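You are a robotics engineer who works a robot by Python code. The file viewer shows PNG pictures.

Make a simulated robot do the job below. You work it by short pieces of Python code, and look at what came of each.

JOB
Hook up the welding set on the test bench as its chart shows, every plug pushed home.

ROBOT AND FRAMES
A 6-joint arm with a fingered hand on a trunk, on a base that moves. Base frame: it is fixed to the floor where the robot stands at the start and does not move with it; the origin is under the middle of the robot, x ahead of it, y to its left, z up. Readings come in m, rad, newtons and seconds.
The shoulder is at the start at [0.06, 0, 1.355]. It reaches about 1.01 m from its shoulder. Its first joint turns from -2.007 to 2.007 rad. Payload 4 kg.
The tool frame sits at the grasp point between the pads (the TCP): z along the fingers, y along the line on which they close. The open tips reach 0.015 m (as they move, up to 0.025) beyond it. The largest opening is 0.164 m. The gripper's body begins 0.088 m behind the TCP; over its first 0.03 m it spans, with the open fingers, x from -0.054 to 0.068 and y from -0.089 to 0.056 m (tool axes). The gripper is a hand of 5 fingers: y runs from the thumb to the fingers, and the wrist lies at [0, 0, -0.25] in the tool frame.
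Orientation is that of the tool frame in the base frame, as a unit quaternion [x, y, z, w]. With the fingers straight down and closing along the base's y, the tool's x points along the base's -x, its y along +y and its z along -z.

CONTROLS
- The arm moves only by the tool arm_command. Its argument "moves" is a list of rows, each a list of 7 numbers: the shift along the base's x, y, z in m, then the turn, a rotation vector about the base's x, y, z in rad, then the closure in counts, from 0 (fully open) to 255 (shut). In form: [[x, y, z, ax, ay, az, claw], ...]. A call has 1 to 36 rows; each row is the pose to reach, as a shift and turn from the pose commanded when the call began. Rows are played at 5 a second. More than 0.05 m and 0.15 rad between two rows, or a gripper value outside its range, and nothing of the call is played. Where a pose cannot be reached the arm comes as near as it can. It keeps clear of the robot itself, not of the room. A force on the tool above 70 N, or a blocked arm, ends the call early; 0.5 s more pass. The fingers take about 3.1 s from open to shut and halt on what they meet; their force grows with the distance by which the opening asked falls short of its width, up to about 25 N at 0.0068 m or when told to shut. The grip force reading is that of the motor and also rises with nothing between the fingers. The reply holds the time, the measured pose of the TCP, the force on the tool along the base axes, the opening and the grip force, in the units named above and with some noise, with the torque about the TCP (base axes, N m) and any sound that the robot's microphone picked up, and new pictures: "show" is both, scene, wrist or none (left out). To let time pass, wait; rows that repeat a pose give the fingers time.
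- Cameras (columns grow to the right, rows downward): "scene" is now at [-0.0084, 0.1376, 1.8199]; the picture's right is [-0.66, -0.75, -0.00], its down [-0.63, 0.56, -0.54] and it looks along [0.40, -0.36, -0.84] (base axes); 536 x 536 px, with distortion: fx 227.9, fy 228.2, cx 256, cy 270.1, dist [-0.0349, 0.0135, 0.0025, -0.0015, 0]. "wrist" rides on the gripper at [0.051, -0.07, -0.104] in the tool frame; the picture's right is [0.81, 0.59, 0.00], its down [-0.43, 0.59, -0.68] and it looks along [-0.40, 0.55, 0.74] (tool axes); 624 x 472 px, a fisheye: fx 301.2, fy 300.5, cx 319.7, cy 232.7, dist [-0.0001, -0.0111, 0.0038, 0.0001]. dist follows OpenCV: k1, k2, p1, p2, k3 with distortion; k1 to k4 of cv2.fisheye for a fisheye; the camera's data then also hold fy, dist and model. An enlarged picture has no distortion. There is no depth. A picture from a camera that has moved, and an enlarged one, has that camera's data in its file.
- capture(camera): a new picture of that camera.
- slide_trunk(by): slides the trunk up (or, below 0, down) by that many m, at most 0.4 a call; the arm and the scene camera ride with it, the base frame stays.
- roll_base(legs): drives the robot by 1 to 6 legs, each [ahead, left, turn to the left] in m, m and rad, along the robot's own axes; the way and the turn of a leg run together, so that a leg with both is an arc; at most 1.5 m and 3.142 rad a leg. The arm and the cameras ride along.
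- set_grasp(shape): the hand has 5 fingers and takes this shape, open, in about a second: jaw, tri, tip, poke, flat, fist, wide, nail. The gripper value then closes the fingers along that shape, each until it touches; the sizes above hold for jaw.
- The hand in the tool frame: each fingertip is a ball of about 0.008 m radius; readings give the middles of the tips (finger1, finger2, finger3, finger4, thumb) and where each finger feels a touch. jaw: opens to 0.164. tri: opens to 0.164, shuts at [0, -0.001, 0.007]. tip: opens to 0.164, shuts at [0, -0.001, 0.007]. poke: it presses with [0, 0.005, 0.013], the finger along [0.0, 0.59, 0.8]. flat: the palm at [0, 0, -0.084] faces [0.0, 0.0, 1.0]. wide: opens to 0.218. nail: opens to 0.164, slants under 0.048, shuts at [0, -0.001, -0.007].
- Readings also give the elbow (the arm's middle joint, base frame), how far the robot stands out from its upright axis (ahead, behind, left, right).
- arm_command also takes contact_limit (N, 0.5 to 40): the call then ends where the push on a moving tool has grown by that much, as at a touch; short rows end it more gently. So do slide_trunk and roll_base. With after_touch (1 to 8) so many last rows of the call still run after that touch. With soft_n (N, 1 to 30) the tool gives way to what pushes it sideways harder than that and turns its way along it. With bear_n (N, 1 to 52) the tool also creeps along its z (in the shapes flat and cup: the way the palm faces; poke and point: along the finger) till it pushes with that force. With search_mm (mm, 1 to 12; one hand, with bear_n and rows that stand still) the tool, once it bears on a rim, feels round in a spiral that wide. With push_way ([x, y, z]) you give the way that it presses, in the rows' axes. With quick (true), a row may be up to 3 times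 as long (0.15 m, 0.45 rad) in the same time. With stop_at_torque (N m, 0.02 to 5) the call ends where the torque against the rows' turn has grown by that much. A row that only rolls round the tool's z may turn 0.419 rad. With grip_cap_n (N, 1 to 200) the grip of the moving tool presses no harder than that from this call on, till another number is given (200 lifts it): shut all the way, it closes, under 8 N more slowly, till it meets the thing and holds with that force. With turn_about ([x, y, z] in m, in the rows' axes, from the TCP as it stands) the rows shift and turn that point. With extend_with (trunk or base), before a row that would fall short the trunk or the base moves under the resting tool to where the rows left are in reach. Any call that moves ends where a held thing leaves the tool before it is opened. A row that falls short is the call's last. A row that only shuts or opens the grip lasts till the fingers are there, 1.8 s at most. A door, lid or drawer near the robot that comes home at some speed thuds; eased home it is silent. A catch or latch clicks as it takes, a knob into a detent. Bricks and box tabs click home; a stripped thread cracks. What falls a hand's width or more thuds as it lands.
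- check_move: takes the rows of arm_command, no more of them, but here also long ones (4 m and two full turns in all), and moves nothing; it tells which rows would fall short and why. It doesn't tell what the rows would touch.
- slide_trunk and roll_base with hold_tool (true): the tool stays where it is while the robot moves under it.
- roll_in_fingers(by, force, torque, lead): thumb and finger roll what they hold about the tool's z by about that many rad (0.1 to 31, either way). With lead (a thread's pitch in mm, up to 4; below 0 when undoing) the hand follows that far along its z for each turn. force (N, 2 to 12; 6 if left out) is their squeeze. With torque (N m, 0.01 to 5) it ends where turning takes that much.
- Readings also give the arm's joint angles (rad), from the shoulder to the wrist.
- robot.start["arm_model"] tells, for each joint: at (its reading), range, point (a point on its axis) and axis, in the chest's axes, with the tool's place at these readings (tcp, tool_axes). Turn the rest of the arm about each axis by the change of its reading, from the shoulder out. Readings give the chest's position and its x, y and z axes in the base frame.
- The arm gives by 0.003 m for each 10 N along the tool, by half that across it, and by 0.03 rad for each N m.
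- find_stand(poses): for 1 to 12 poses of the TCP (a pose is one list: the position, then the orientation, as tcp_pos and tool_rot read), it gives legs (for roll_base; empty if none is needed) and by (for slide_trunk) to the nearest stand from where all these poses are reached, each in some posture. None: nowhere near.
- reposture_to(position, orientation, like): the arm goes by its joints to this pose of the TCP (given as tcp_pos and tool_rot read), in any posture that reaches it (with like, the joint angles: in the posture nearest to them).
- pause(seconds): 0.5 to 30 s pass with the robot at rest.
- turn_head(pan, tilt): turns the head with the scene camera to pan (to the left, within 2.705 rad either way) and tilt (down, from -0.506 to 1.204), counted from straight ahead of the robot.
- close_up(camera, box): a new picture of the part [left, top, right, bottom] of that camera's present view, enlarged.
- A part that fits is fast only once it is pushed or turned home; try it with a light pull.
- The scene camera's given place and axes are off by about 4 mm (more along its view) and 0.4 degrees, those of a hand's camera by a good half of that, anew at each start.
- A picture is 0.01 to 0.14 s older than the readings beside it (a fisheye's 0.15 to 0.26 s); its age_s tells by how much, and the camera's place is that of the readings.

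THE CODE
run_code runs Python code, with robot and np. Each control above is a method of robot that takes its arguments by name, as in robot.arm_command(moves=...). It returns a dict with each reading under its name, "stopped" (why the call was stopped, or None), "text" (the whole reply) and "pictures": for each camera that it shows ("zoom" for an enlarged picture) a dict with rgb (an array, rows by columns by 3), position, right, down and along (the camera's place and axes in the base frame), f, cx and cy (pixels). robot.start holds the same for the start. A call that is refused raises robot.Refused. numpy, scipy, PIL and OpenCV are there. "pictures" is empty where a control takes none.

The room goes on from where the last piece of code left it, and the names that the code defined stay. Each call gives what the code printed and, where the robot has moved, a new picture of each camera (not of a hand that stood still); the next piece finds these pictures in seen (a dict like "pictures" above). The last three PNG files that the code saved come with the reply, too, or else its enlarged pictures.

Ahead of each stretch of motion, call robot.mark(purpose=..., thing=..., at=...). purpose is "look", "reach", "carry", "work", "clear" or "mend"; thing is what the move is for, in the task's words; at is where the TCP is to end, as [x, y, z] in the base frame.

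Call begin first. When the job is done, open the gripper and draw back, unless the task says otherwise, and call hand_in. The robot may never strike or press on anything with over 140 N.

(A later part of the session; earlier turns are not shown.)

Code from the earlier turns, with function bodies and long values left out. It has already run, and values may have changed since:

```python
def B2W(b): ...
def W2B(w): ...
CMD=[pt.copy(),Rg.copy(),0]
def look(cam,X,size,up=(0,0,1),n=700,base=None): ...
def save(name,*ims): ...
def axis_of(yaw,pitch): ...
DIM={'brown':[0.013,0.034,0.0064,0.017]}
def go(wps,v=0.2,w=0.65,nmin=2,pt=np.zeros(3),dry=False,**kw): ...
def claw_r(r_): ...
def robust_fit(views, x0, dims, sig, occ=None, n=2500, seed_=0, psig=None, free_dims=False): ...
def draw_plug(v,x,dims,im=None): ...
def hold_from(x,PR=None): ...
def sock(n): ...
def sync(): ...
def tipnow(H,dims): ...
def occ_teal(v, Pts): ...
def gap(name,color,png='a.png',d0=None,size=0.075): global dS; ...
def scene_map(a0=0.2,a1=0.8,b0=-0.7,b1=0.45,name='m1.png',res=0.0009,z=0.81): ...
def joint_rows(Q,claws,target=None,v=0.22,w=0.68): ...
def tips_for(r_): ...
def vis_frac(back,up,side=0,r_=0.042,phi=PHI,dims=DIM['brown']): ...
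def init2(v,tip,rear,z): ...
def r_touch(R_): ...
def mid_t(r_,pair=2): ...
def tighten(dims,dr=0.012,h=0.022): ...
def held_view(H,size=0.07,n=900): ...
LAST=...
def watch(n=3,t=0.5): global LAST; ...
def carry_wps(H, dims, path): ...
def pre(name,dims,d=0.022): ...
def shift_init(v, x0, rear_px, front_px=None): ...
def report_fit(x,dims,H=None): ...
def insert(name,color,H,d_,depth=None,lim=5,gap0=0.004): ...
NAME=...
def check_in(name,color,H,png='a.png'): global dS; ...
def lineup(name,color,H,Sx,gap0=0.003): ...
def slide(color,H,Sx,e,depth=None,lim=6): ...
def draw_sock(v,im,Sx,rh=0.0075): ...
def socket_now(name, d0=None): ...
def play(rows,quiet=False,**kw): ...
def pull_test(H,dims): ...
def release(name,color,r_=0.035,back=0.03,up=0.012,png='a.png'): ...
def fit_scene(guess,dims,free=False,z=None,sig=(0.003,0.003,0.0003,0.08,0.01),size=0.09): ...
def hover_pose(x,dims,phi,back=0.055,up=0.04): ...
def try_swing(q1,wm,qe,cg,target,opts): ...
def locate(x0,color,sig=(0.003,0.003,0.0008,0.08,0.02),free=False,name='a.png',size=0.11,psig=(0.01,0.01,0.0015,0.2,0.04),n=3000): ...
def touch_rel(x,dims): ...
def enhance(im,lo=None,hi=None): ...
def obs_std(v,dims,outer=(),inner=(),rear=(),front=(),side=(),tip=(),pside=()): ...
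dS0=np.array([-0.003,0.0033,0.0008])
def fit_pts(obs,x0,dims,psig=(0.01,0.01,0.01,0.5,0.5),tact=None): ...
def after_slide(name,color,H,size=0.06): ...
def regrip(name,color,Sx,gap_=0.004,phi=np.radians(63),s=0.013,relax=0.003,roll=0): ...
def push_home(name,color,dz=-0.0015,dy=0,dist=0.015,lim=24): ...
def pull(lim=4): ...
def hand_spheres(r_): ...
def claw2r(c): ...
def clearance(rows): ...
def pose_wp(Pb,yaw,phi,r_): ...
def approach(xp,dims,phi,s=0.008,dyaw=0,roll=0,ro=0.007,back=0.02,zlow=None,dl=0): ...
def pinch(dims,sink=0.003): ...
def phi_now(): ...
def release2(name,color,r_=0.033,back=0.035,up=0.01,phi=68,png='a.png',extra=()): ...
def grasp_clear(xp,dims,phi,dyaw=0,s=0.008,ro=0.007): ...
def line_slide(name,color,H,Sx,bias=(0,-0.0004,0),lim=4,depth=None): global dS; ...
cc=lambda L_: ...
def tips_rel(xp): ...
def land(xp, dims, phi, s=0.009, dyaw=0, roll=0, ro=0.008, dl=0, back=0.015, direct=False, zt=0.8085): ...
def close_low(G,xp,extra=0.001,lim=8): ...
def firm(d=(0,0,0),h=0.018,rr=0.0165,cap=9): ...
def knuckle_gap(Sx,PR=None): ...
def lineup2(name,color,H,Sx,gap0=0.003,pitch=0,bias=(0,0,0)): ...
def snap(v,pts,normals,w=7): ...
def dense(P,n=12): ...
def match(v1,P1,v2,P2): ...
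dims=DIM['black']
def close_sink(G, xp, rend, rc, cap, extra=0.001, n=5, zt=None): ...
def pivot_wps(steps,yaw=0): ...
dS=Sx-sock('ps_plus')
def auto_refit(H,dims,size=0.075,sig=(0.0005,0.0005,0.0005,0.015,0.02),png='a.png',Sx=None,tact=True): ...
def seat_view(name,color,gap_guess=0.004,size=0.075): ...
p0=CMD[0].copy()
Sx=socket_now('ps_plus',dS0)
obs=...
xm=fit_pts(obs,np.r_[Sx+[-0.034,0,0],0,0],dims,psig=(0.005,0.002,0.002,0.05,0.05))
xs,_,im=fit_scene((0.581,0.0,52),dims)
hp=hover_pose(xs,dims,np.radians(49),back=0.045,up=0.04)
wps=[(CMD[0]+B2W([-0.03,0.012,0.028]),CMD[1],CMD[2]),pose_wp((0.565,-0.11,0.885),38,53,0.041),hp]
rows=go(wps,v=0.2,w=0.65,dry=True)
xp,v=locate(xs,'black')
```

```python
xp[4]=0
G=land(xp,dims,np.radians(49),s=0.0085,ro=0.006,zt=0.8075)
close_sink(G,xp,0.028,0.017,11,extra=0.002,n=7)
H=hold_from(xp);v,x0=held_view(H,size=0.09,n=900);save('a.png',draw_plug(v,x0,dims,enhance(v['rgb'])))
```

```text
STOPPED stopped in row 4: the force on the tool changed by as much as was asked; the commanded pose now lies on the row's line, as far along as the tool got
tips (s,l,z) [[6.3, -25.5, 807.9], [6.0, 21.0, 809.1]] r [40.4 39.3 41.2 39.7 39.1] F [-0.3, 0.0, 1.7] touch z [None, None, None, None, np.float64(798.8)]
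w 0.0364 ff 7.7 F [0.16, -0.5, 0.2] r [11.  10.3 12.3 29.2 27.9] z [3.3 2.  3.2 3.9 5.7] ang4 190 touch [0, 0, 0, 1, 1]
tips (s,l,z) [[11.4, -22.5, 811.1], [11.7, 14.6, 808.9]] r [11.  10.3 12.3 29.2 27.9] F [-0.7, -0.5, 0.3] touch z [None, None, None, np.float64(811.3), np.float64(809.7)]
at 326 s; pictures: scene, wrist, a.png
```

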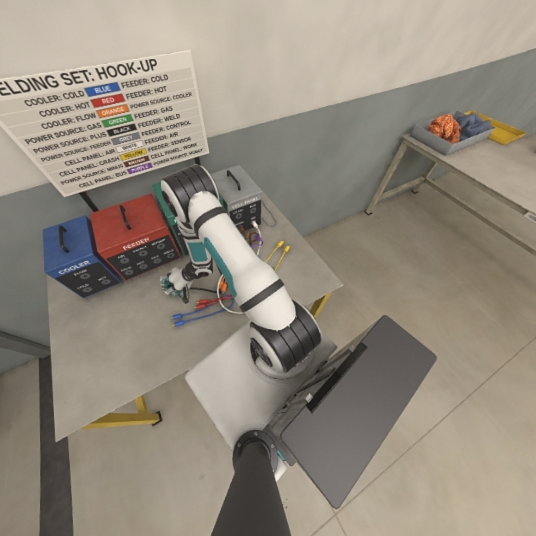

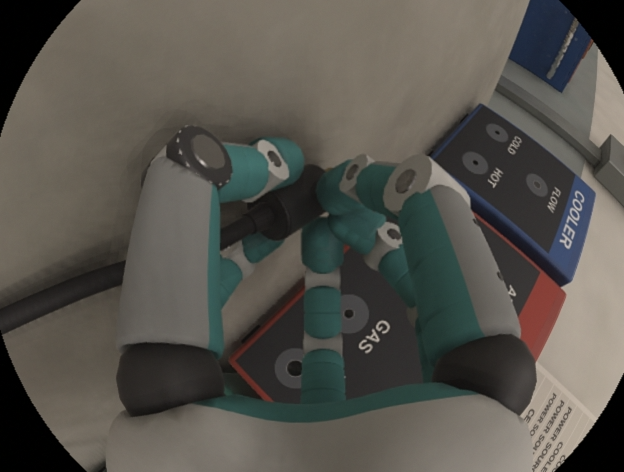

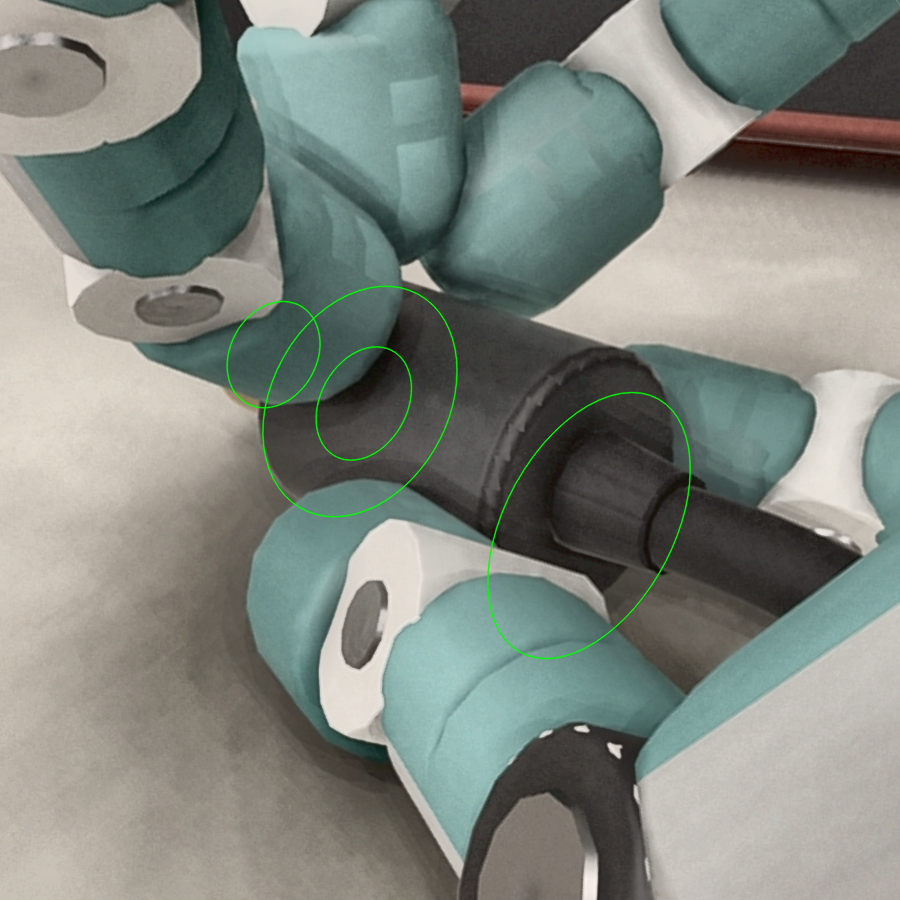

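```python
obs=obs_std(v,dims,outer=[(480,500),(493,445),(522,395),(560,360),(595,346)],inner=[(495,520),(508,455),(535,405),(575,370)],rear=[(630,352),(660,385),(673,430),(622,572)],front=[(258,415),(262,455),(283,492)],side=[(405,282),(470,301),(545,323),(600,341)],pside=[(235,400),(252,408)])
xi=shift_init(v,x0,(578,475),(355,395))
xm=fit_pts(obs,xi,dims,tact=(-0.0018,0.0005));H=report_fit(xm,dims);touch_rel(xm,dims)
save('a.png',draw_plug(v,xm,dims,enhance(v['rgb'])))
```

```text
rms 1.17 sd [0.0005 0.0002 0.0002 0.0055 0.0045]
plug [ 0.5723 -0.0114  0.8154] [62.9945 -3.4248] tips s [22.9 26.  22.5  7.8  9.7] radial [18.2 22.3 20.6 21.2 17.2] phi_eff 52
tips (s,l,u) [[22.9, 9.6, 15.5], [26.0, -2.3, 22.1], [22.5, -12.9, 16.0], [7.8, -20.9, -3.8], [9.7, 16.2, -5.9]]
touch (s,l,u) [None, None, None, [8.6, -13.8, -3.6], [9.2, 11.1, -5.2]]
at 326 s; pictures: a.png
```

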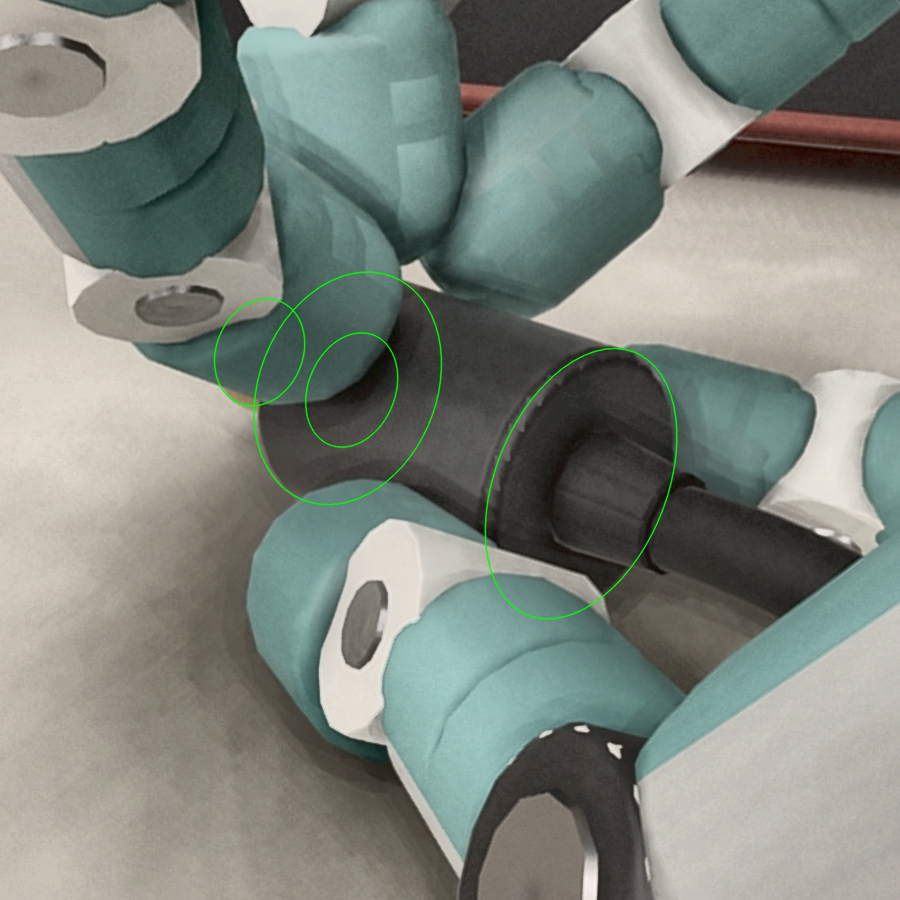

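```python
robot.mark(purpose='carry',thing='black plug to FEEDER WELD socket',at=B2W(pre('f_weld',dims,0.016)).tolist())
sync()
wps=carry_wps(H,dims,[((0.575,-0.012,0.828),61,-2),((0.595,-0.03,0.848),40,0),((0.625,-0.052,0.857),10,0),(pre('f_weld',dims,0.016),0,0)])
rows=go(wps,v=0.12,w=0.55,pt=H[0],dry=True);print(clearance(rows).min(0))
go(wps,v=0.12,w=0.55,pt=H[0],quiet=True);watch(1)
v,x0=held_view(H,size=0.075,n=1000);save('a.png',draw_plug(v,x0,dims,enhance(v['rgb'])))
```

```text
rows 12 maxerr 5.100378594354046e-06 margins [1.7638 1.2524 0.4631 1.854  0.5819 2.2106] min|q6| 0.7419263408510142 end [-0.191   0.9677  1.9749  0.529  -0.7419  0.5052]
[0.0089 0.0201]
w 0.0356 ff 11.0 F [-0.26, -0.78, -0.8] r [ 9.9  8.2 11.6 28.9 26.9] z [2.3 1.3 2.1 4.8 6.3] ang4 192 touch [1, 0, 0, 1, 1]
at 330 s; pictures: scene, wrist, a.png
```

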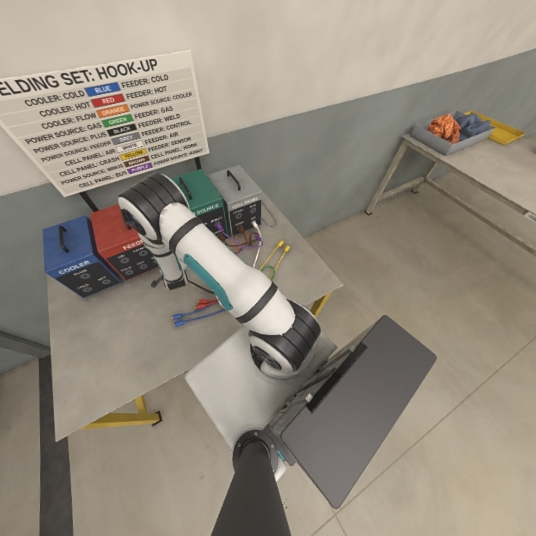

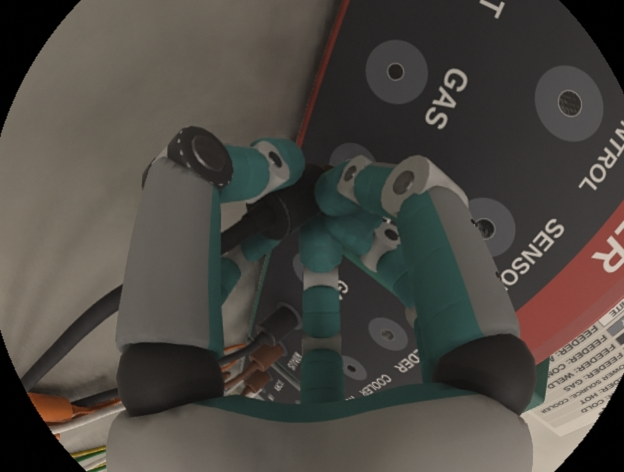

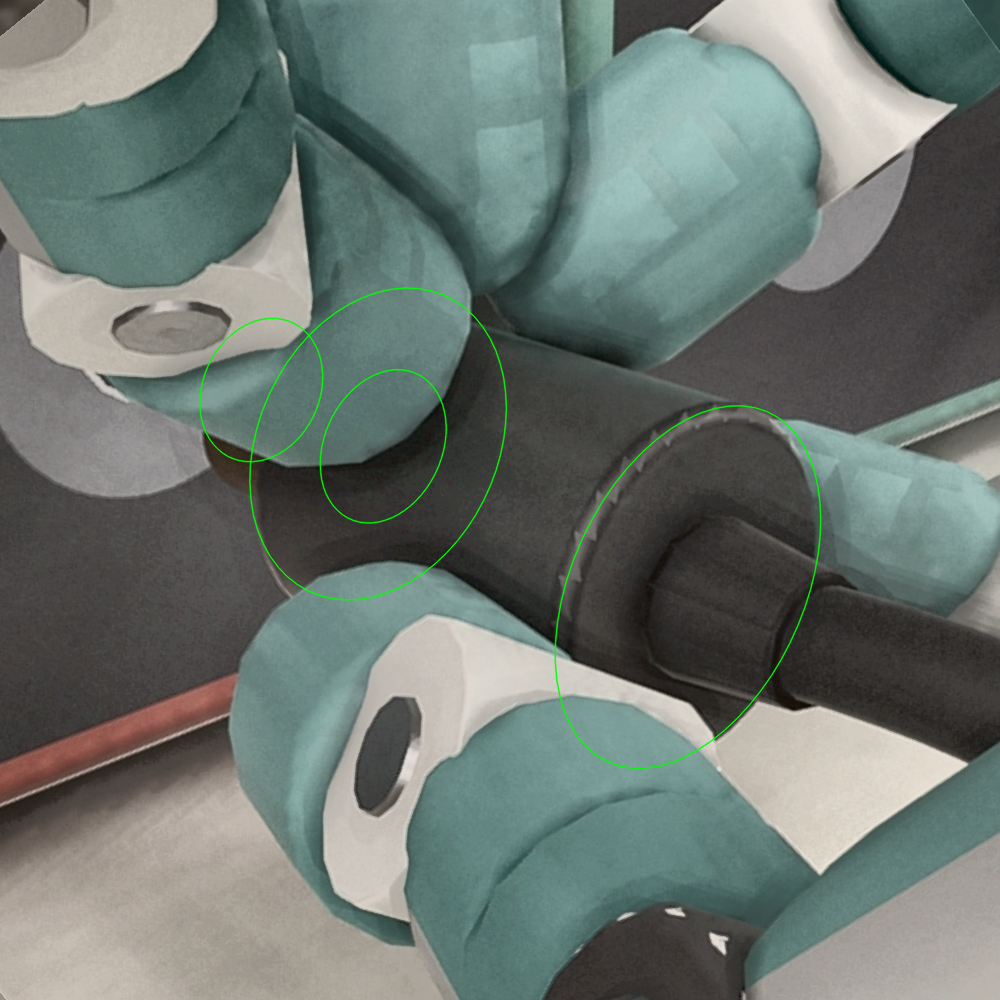

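```python
st=snap(v,[(500,331),(560,349),(660,379),(700,392)],(0.3,-0.95))
fr=snap(v,[(251,480),(256,530),(272,570),(288,593)],[(-1,0),(-0.97,0.2),(-0.85,0.5),(-0.75,0.65)]);re=snap(v,[(780,420),(808,455),(820,505),(745,720),(722,736)],[(0.5,-0.85),(0.9,-0.4),(1,0),(0.65,0.75),(0.55,0.85)])
tp=snap(v,[(203,440),(211,465)],[(-1,0.1),(-0.85,0.5)],w=4);ps=snap(v,[(235,486)],(-0.45,0.9),w=4)
obs=obs_std(v,dims,outer=[(552,610),(558,550),(585,490),(630,440),(685,408)],inner=[(573,625),(580,560),(605,500),(648,450),(700,421)],rear=re,front=fr,side=st,tip=tp,pside=ps)
xi=shift_init(v,x0,(688,585),(378,462))
xa=fit_pts(obs,xi,dims);report_fit(xa,dims)
xm=fit_pts(obs,xi,dims,tact=(-0.0018,0.0004));H=report_fit(xm,dims);touch_rel(xm,dims)
for x_ in (xa,xm):print('tip',x_[:3]+(dims[1]+dims[3])*W2B(axis_of(*x_[3:])))
Sx=socket_now('f_weld',dS0);print(Sx,knuckle_gap(Sx))
save('a.png',draw_sock(v,draw_plug(v,xm,dims,enhance(v['rgb'])),Sx,0.0072))
```

```text
rms 1.26 sd [0.0001 0.     0.0001 0.0037 0.0061]
plug [ 0.6459 -0.0554  0.8558] [ 0.3941 -3.3884] tips s [21.  23.3 20.2  8.7 11.3] radial [18.4 22.1 21.  20.5 16. ] phi_eff 56
rms 1.26 sd [0.0003 0.0003 0.0002 0.0047 0.0059]
plug [ 0.6461 -0.0555  0.8557] [ 0.4758 -3.4212] tips s [20.9 23.1 20.   8.5 11.1] radial [18.6 22.2 21.  20.3 16.1] phi_eff 56
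tips (s,l,u) [[20.9, 8.5, 16.5], [23.1, -1.1, 22.1], [20.0, -12.5, 16.8], [8.5, -19.8, -4.5], [11.1, 15.2, -5.4]]
touch (s,l,u) [[24.0, 5.6, 12.2], None, None, [9.3, -14.6, -4.6], [10.0, 10.2, -3.4]]
tip [ 0.6968 -0.055   0.8528]
tip [ 0.697  -0.0551  0.8527]
rings shift [-0.0003  0.003   0.0014] {'f_gas': (72, 0.41), 'f_control': (72, 0.07), 'ps_feeder': (72, 0.15)}
own ring [-0.0004  0.0036  0.0014] [(31, 0.02)]
[ 0.7166 -0.0559  0.8564] [37.3 32.1 37.9 50.6 48.4]
at 330 s; pictures: a.png
```

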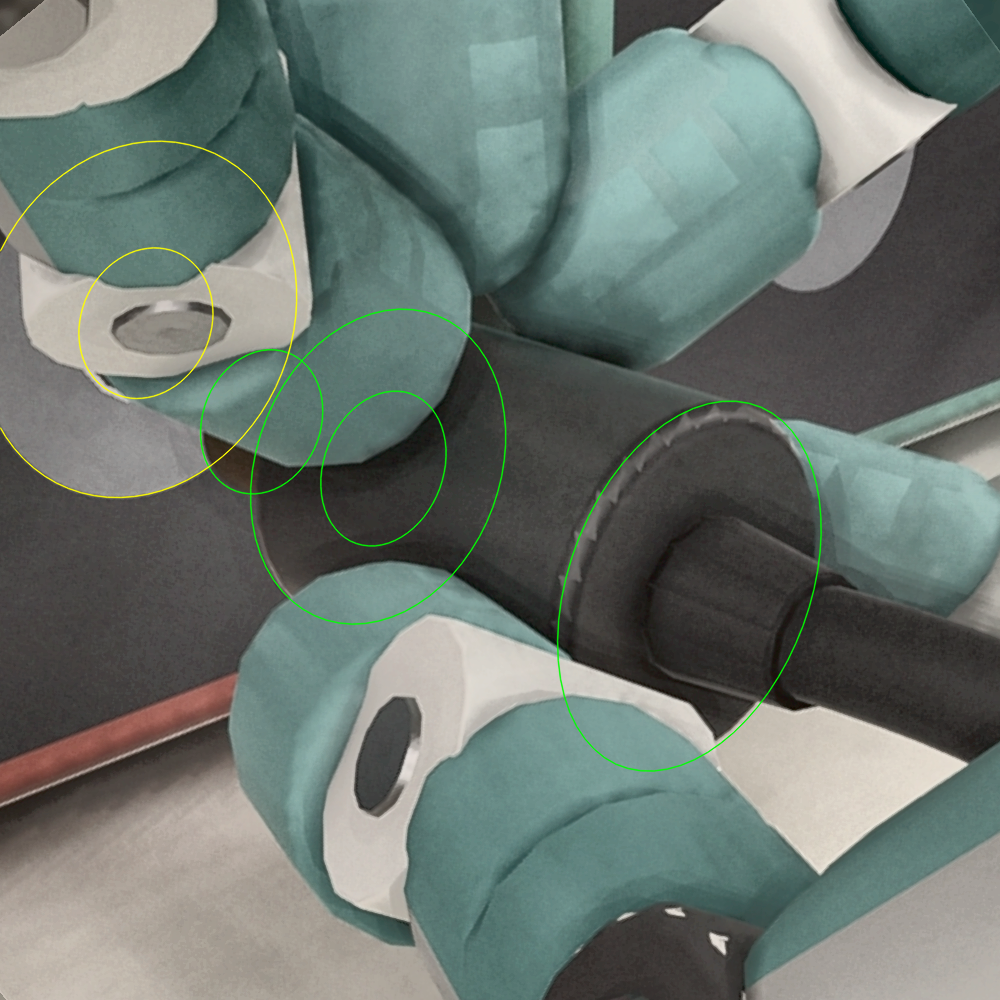

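```python
def enter(name,color,H,Sx,pitch=0,bias=(0,0,0),depth=None,lim=4,size=None,v_=0.013):
    global dS
    dims=DIM[color];dS=Sx-sock(name);size=size or (0.075 if dims[0]>0.011 else 0.06)
    lineup2(name,color,H,Sx,gap0=0.004,pitch=pitch,bias=bias)
    Sx=socket_now(name);e=tipnow(H,dims)-Sx-np.array(bias);print('e',e,knuckle_gap(Sx))
    v,x0,xm=auto_refit(H,dims,size=size,Sx=Sx,png='b.png')
    ch=np.linalg.norm((xm[:3]+(dims[1]+dims[3])*W2B(axis_of(*xm[3:])))-tipnow(H,dims))
    if ch>0.0013:print('PLUG MAY HAVE SHIFTED, not sliding');return Sx,v
    depth=dims[3]-0.004 if depth is None else depth;sync();p0=CMD[0].copy();c=-e*[0,1,1]
    r=go([(p0+B2W(c+[max(0.0005,-e[0]-0.0018),0,0]),CMD[1],CMD[2]),(p0+B2W(c+[depth-e[0],0,depth*np.tan(np.radians(pitch))*0.7]),CMD[1],CMD[2])],v=v_,contact_limit=lim,quiet=True)
    print('F',W2B(r['wrist_force']))
    if r['stopped']:sync()
    Sx,v=after_slide(name,color,H,size=size);print('finger gaps',knuckle_gap(Sx));return Sx,v
Sx,v=enter('f_weld','black',H,Sx,lim=5)
```

```text
finger gaps at lineup [22.6 18.9 23.5 35.  32.4]
w 0.0354 ff 10.9 F [0.05, -0.41, -0.67] r [ 9.9  8.4 10.7 28.8 27.5] z [2.3 0.4 1.7 5.7 7. ] ang4 194 touch [0, 0, 0, 1, 1]
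rings shift [-0.0009  0.0039  0.0015] {'f_gas': (72, 0.34), 'f_weld': (28, 0.26), 'f_control': (72, 0.08), 'ps_gas': (49, 0.03), 'ps_feeder': (72, 0.06)}
own ring [-0.001   0.0044  0.0016] [(26, 0.02)]
e [-0.0044 -0.0017 -0.0003] [23.1 20.1 24.7 34.9 32.3]
n 23 med err mm 0.04
change tip [ 0.0182  0.2599 -0.5734] deg [ 0.4482 -0.2339]
STOPPED stopped in row 6: the force on the tool changed by as much as was asked; the commanded pose now lies on the row's line, as far along as the tool got
F [-1.4104 -0.1036  0.5   ]
w 0.0349 ff 10.7 F [-2.16, -0.4, -0.52] r [ 9.9  8.4 10.7 28.8 27.5] z [2.3 0.4 1.7 5.7 7. ] ang4 194 touch [0, 0, 0, 1, 1]
rings shift [-0.0019  0.0036  0.0003] {'f_gas': (72, 0.17), 'f_control': (72, 0.13), 'ps_gas': (59, 0.04), 'ps_feeder': (72, 0.03)}
own ring [-0.002   0.0039  0.0005] [(21, 0.01)]
tip-S if unmoved in hand [0.0017 0.0015 0.0016]
finger gaps [16.9 13.9 18.5 28.8 26.3]
at 333 s; pictures: scene, wrist, b.png, a.png
```

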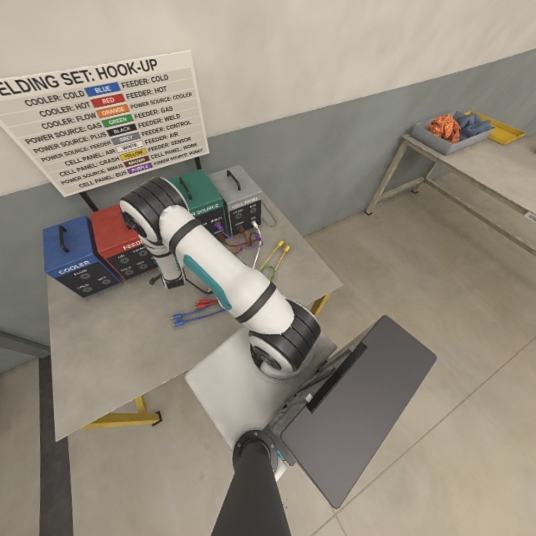

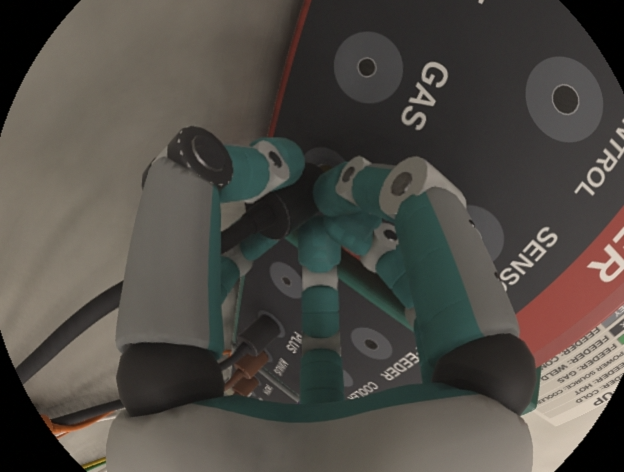

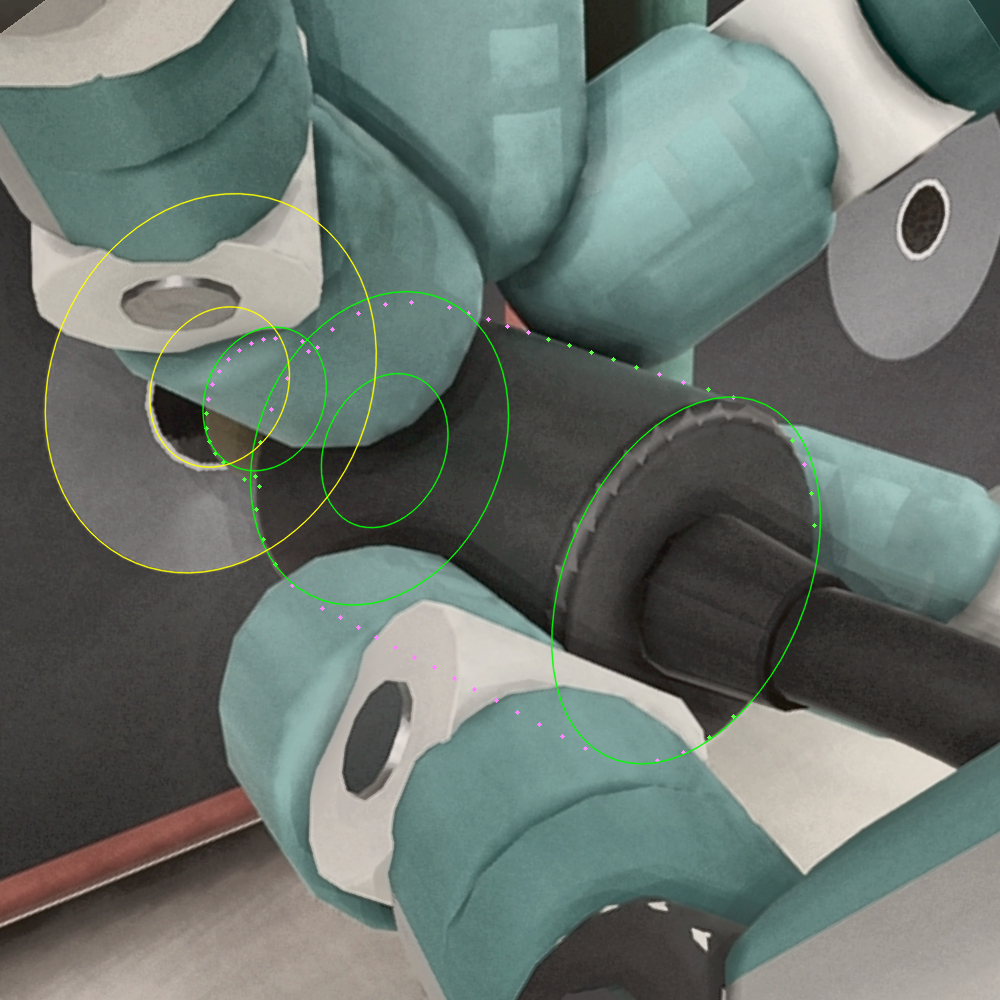

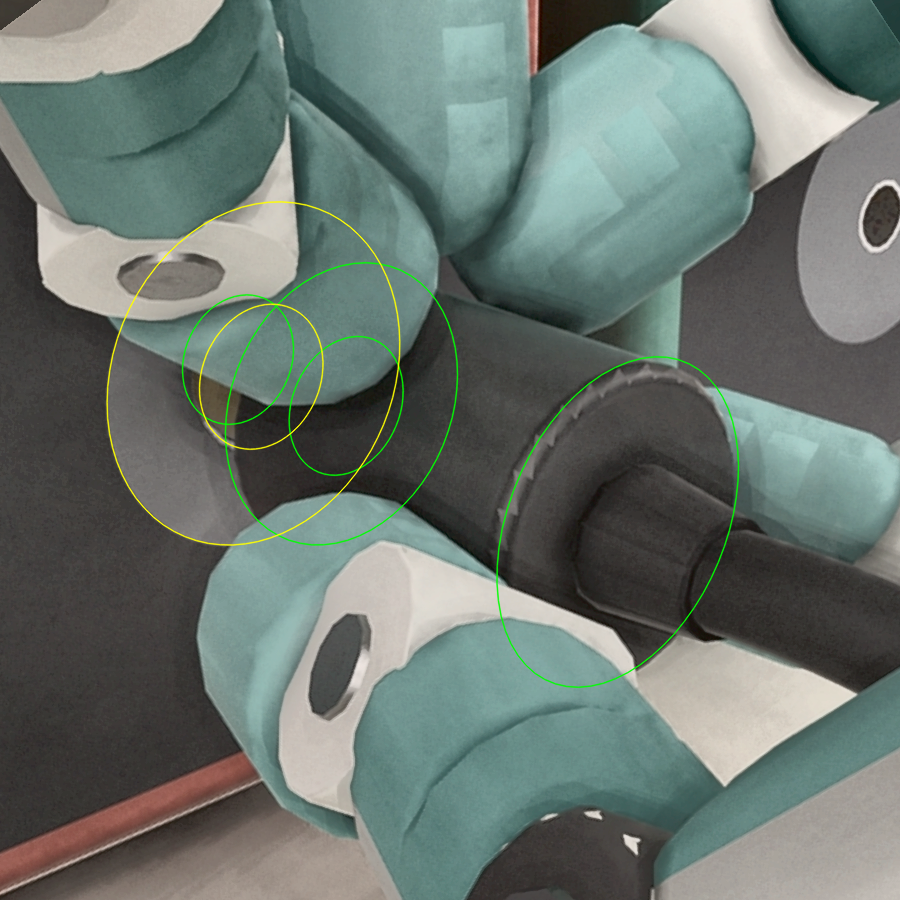

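```python
v2=look('wrist',B2W(Sx+[-0.004,0,0]),0.035,n=900);save('a.png',draw_sock(v2,enhance(v2['rgb']),Sx,0.0072))
v,x0=held_view(H,size=0.075,n=900)
xm,_,im=robust_fit([v],x0,dims,(0.0007,0.0007,0.0007,0.02,0.03),occ=occ_teal,psig=(0.001,0.001,0.001,0.04,0.06),n=1500)
print('tip-S',xm[:3]+0.051*W2B(axis_of(*xm[3:]))-Sx,np.degrees(xm[3:]));save('b.png',enhance(im[0]))
```

```text
n 22 med err mm 0.04
tip-S [0.0014 0.001  0.0004] [-0.3873 -0.9009]
at 333 s; pictures: a.png, b.png
```

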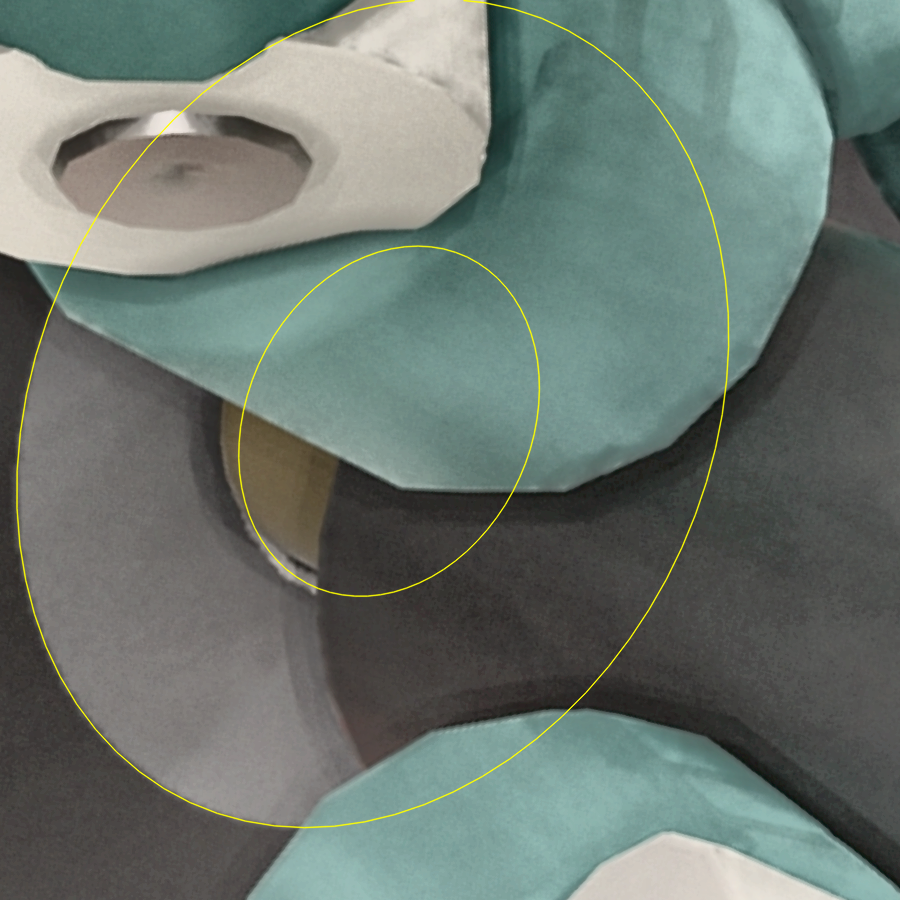

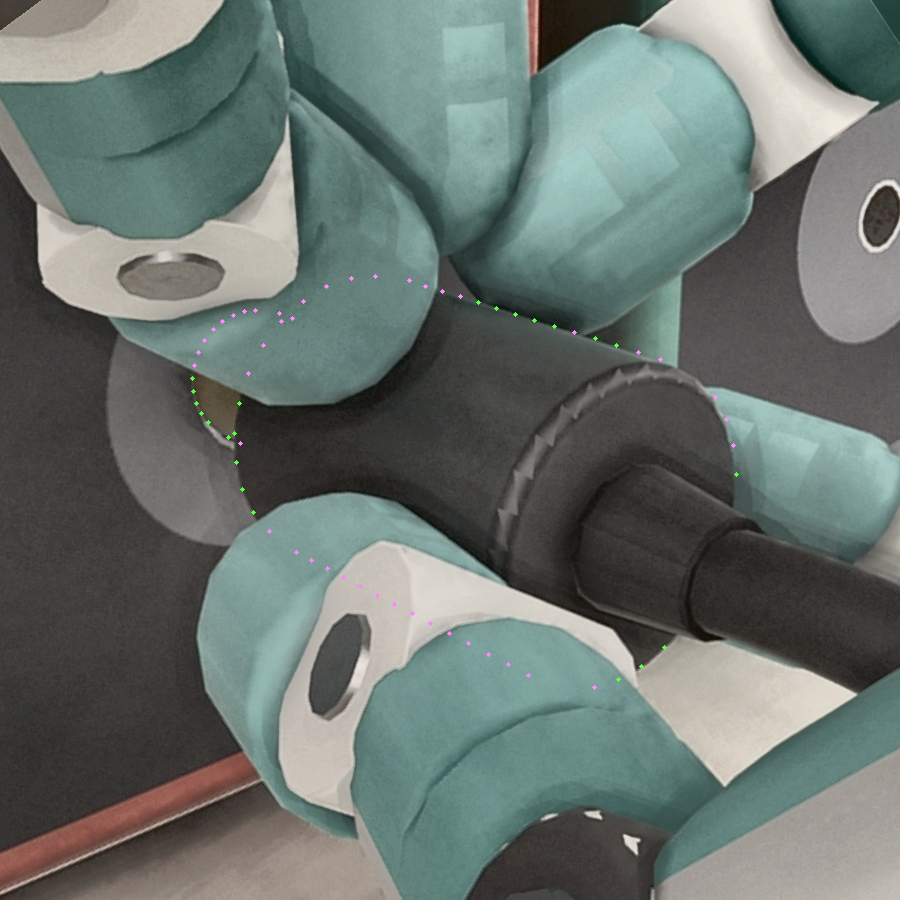

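```python
sync();p0=CMD[0].copy()
r=go([(p0+B2W([-0.0018,-0.0008,-0.0003]),CMD[1],CMD[2]),(p0+B2W([-0.0005,-0.002,-0.0007]),CMD[1],CMD[2]),(p0+B2W([0.013,-0.002,-0.0007]),CMD[1],CMD[2])],v=0.013,contact_limit=5,quiet=True)
print('F',W2B(r['wrist_force']))
if r['stopped']:sync()
Sx,v=after_slide('f_weld','black',H,size=0.075);print('finger gaps',knuckle_gap(Sx))
```

```text
STOPPED stopped in row 7: the force on the tool changed by as much as was asked; the commanded pose now lies on the row's line, as far along as the tool got
F [ 2.5001 -1.603   0.2   ]
w 0.035 ff 11.2 F [1.78, -1.22, 0.27] r [ 9.9  8.4 10.7 28.8 27.5] z [2.3 0.4 1.7 5.7 7. ] ang4 194 touch [0, 0, 0, 1, 1]
rings shift [-0.0015  0.0042  0.0017] {'f_gas': (72, 0.43), 'f_control': (72, 0.1), 'ps_gas': (72, 0.11), 'ps_feeder': (72, 0.09)}
own ring [-0.0014  0.0047  0.0018] [(17, 0.01)]
tip-S if unmoved in hand [ 0.0087 -0.0005  0.0002]
finger gaps [10.   7.1 11.6 21.8 19.2]
at 336 s; pictures: scene, wrist, a.png
```

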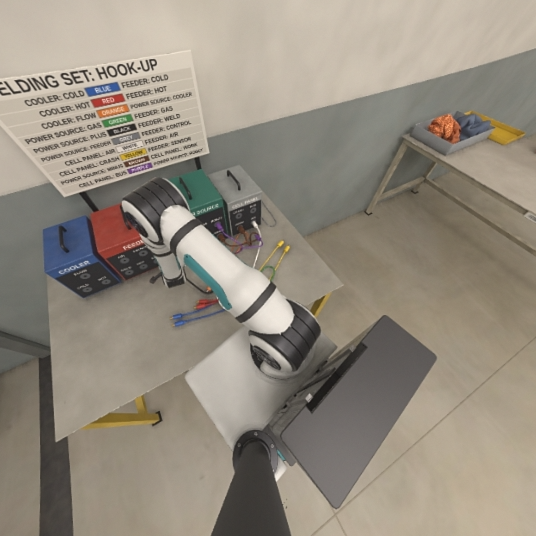

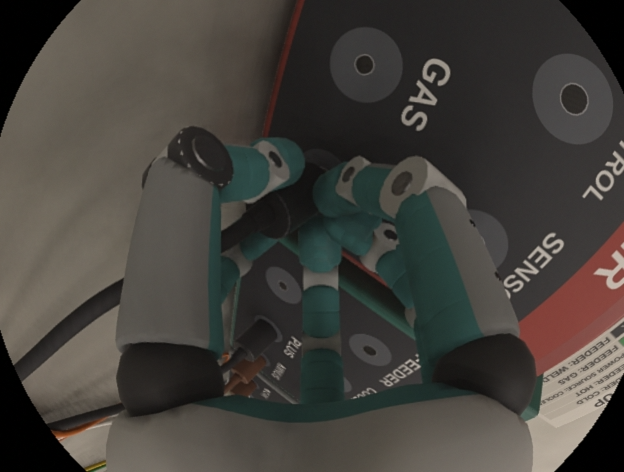

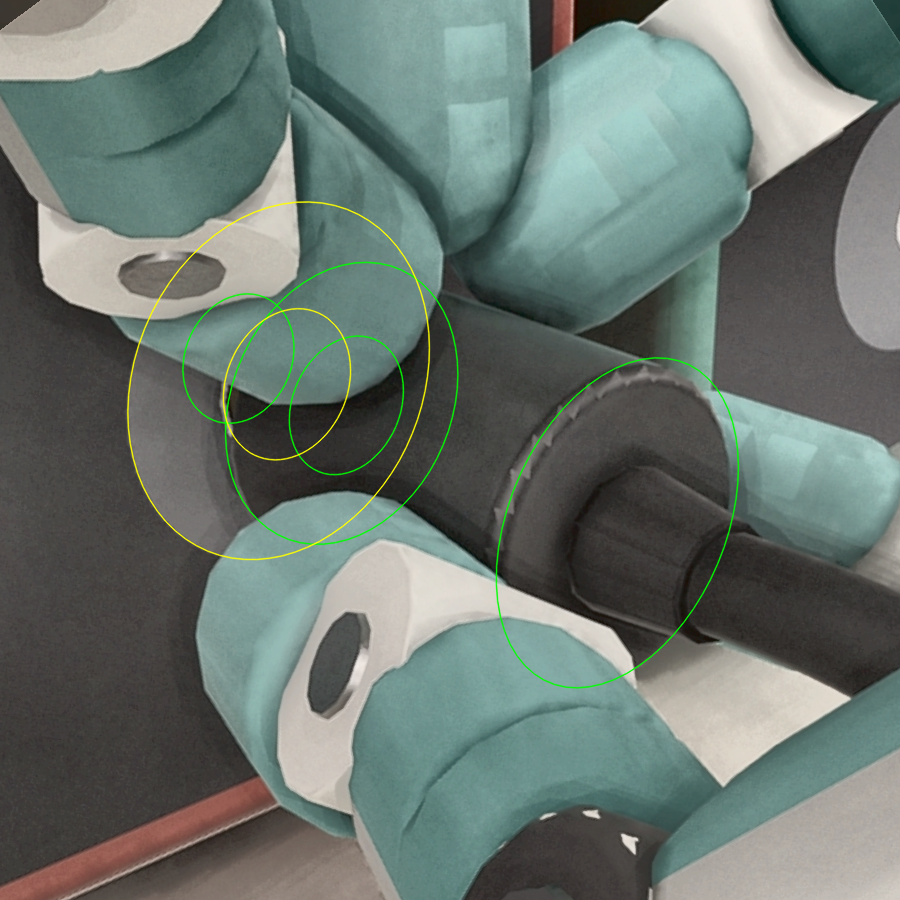

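```python
robot.mark(purpose='work',thing='push black plug home in %s'%NAME['f_weld'],at=(CMD[0]+B2W([0.009,0,0])).tolist())
wps,pt=pivot_wps([((0.006,-0.0003,-0.0004),6,claw_r(0.014)),((0.0165,-0.0003,-0.001),6,claw_r(0.014))])
r=go(wps,v=0.02,w=0.2,pt=pt,contact_limit=20,grip_cap_n=15,quiet=True);print('F',W2B(r['wrist_force']))
if r['stopped']:sync()
Sx,v=after_slide('f_weld','black',H,size=0.075);print('finger gaps',knuckle_gap(Sx))
```

```text
F [-15.9694  -0.9323   4.2   ]
w 0.0352 ff 14.5 F [-16.6, 2.6, 4.42] r [ 9.1  7.5 10.7 28.8 27. ] z [ 1.8 -0.3  1.7  5.7  5.8] ang4 194 touch [1, 0, 1, 1, 1]
rings shift [-0.0009  0.0035  0.0017] {'f_gas': (72, 0.38), 'f_control': (72, 0.1), 'ps_gas': (72, 0.09), 'ps_feeder': (72, 0.09)}
own ring [-0.0008  0.004   0.0018] [(16, 0.04)]
tip-S if unmoved in hand [ 0.0148 -0.0009  0.0029]
finger gaps [ 5.9  5.2  6.7 15.  13.3]
at 338 s; pictures: scene, wrist, a.png
```

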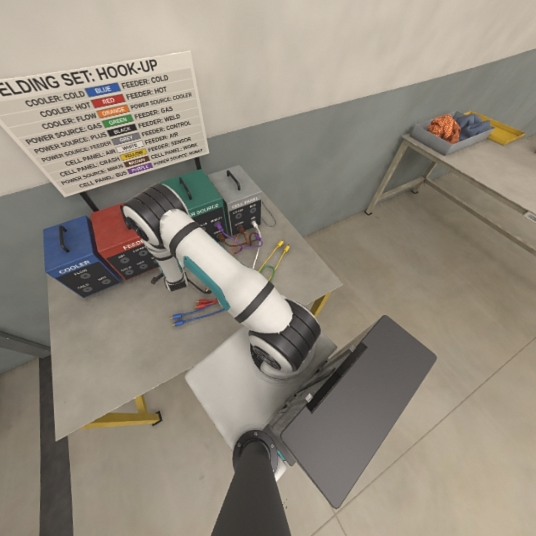

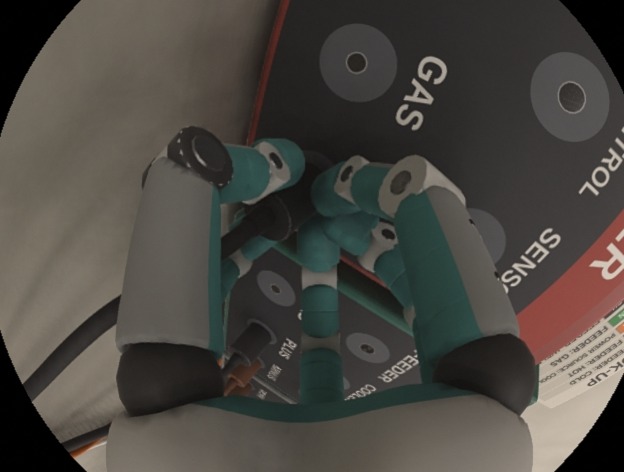

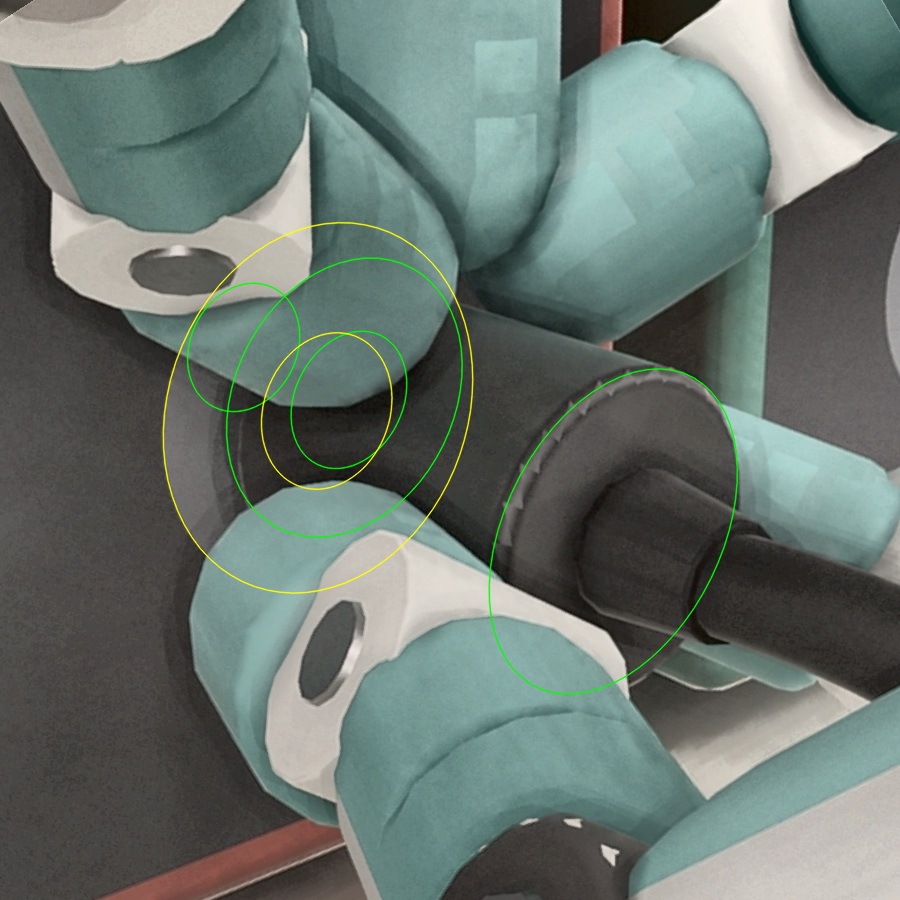

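```python
ok=push_home('f_weld','black',dz=0.0,dy=0.0003,dist=0.0058,lim=10)
watch(1);print(knuckle_gap(Sx))
```

```text
>> heard: snap
push F [-15.9844   1.0093   4.1   ] advanced [-0.0027 -0.001   0.0008] snap
w 0.0362 ff 14.5 F [-15.84, 3.26, 3.39] r [10.2  5.8 10.7 26.8 27. ] z [ 1.  -1.   1.7  5.2  5.8] ang4 190 touch [1, 0, 1, 1, 1]
[1.3 0.7 0.7 8.  7.3]
at 340 s; pictures: scene, wrist
```

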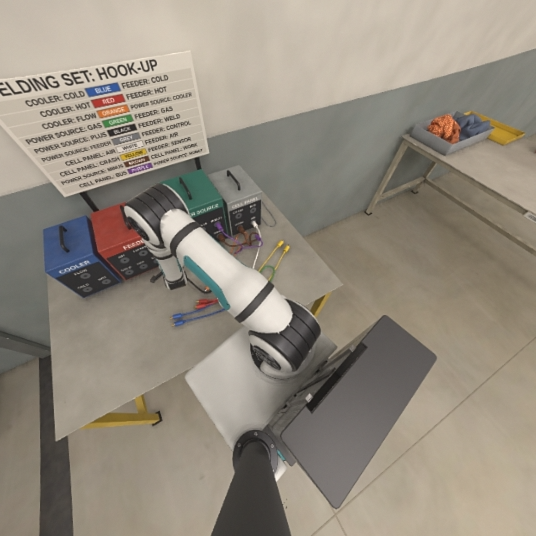

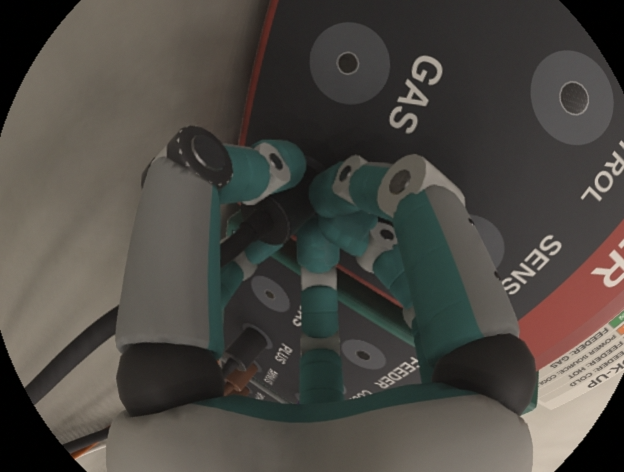

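```python
def pull(extra=0.0042):
    F=-W2B(LAST['wrist_force'])[0];d=max(F,0)*0.00047+extra;Fv=W2B(LAST['wrist_force'])
    go([(CMD[0]+B2W([-d,0,0]),CMD[1],CMD[2])],v=0.03,quiet=True);print('pull F',W2B(LAST['wrist_force']))
def release3(name,color,r_=None,back=0.04,up=0.012,png='a.png',deg=5):
    rt=r_touch(DIM[color][0]);r_=r_ or rt+0.007
    wps,pt=pivot_wps([((-0.007,0,0),deg*0.6,min(CMD[2],claw_r(rt-0.010))),((-0.017,0,0.002),deg,claw_r(rt)),((-back,0,up),deg,claw_r(r_))])
    robot.mark(purpose='clear',thing='%s plug in %s'%(color,NAME[name]),at=wps[2][0].tolist())
    go(wps,v=0.05,w=0.3,pt=pt,quiet=True,grip_cap_n=4);watch(1)
    return gap(name,color,png)
pull()
_=release3('f_weld','black')
L=scene_map(0.2,0.8,-0.7,0.4)
```

```text
pull F [ 4.5303 -1.0568 -0.9   ]
w 0.0663 ff 0.1 F [-0.25, 0.27, 0.06] r [40.8 40.6 40.9 42.1 41.3] z [5.3 5.8 6.2 6.  7.1] ang4 198 touch []
rings shift [-0.0024  0.0034  0.0021] {'f_gas': (72, 0.07), 'f_weld': (55, 0.11), 'f_control': (72, 0.29), 'ps_gas': (72, 0.12), 'ps_feeder': (72, 0.03)}
n 43 med err mm 0.04
f_weld black front of body minus socket [-0.0003  0.0002  0.0001] angles [-0.7351 -0.2867]
at 344 s; pictures: scene, wrist, a.png, m1.png
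```

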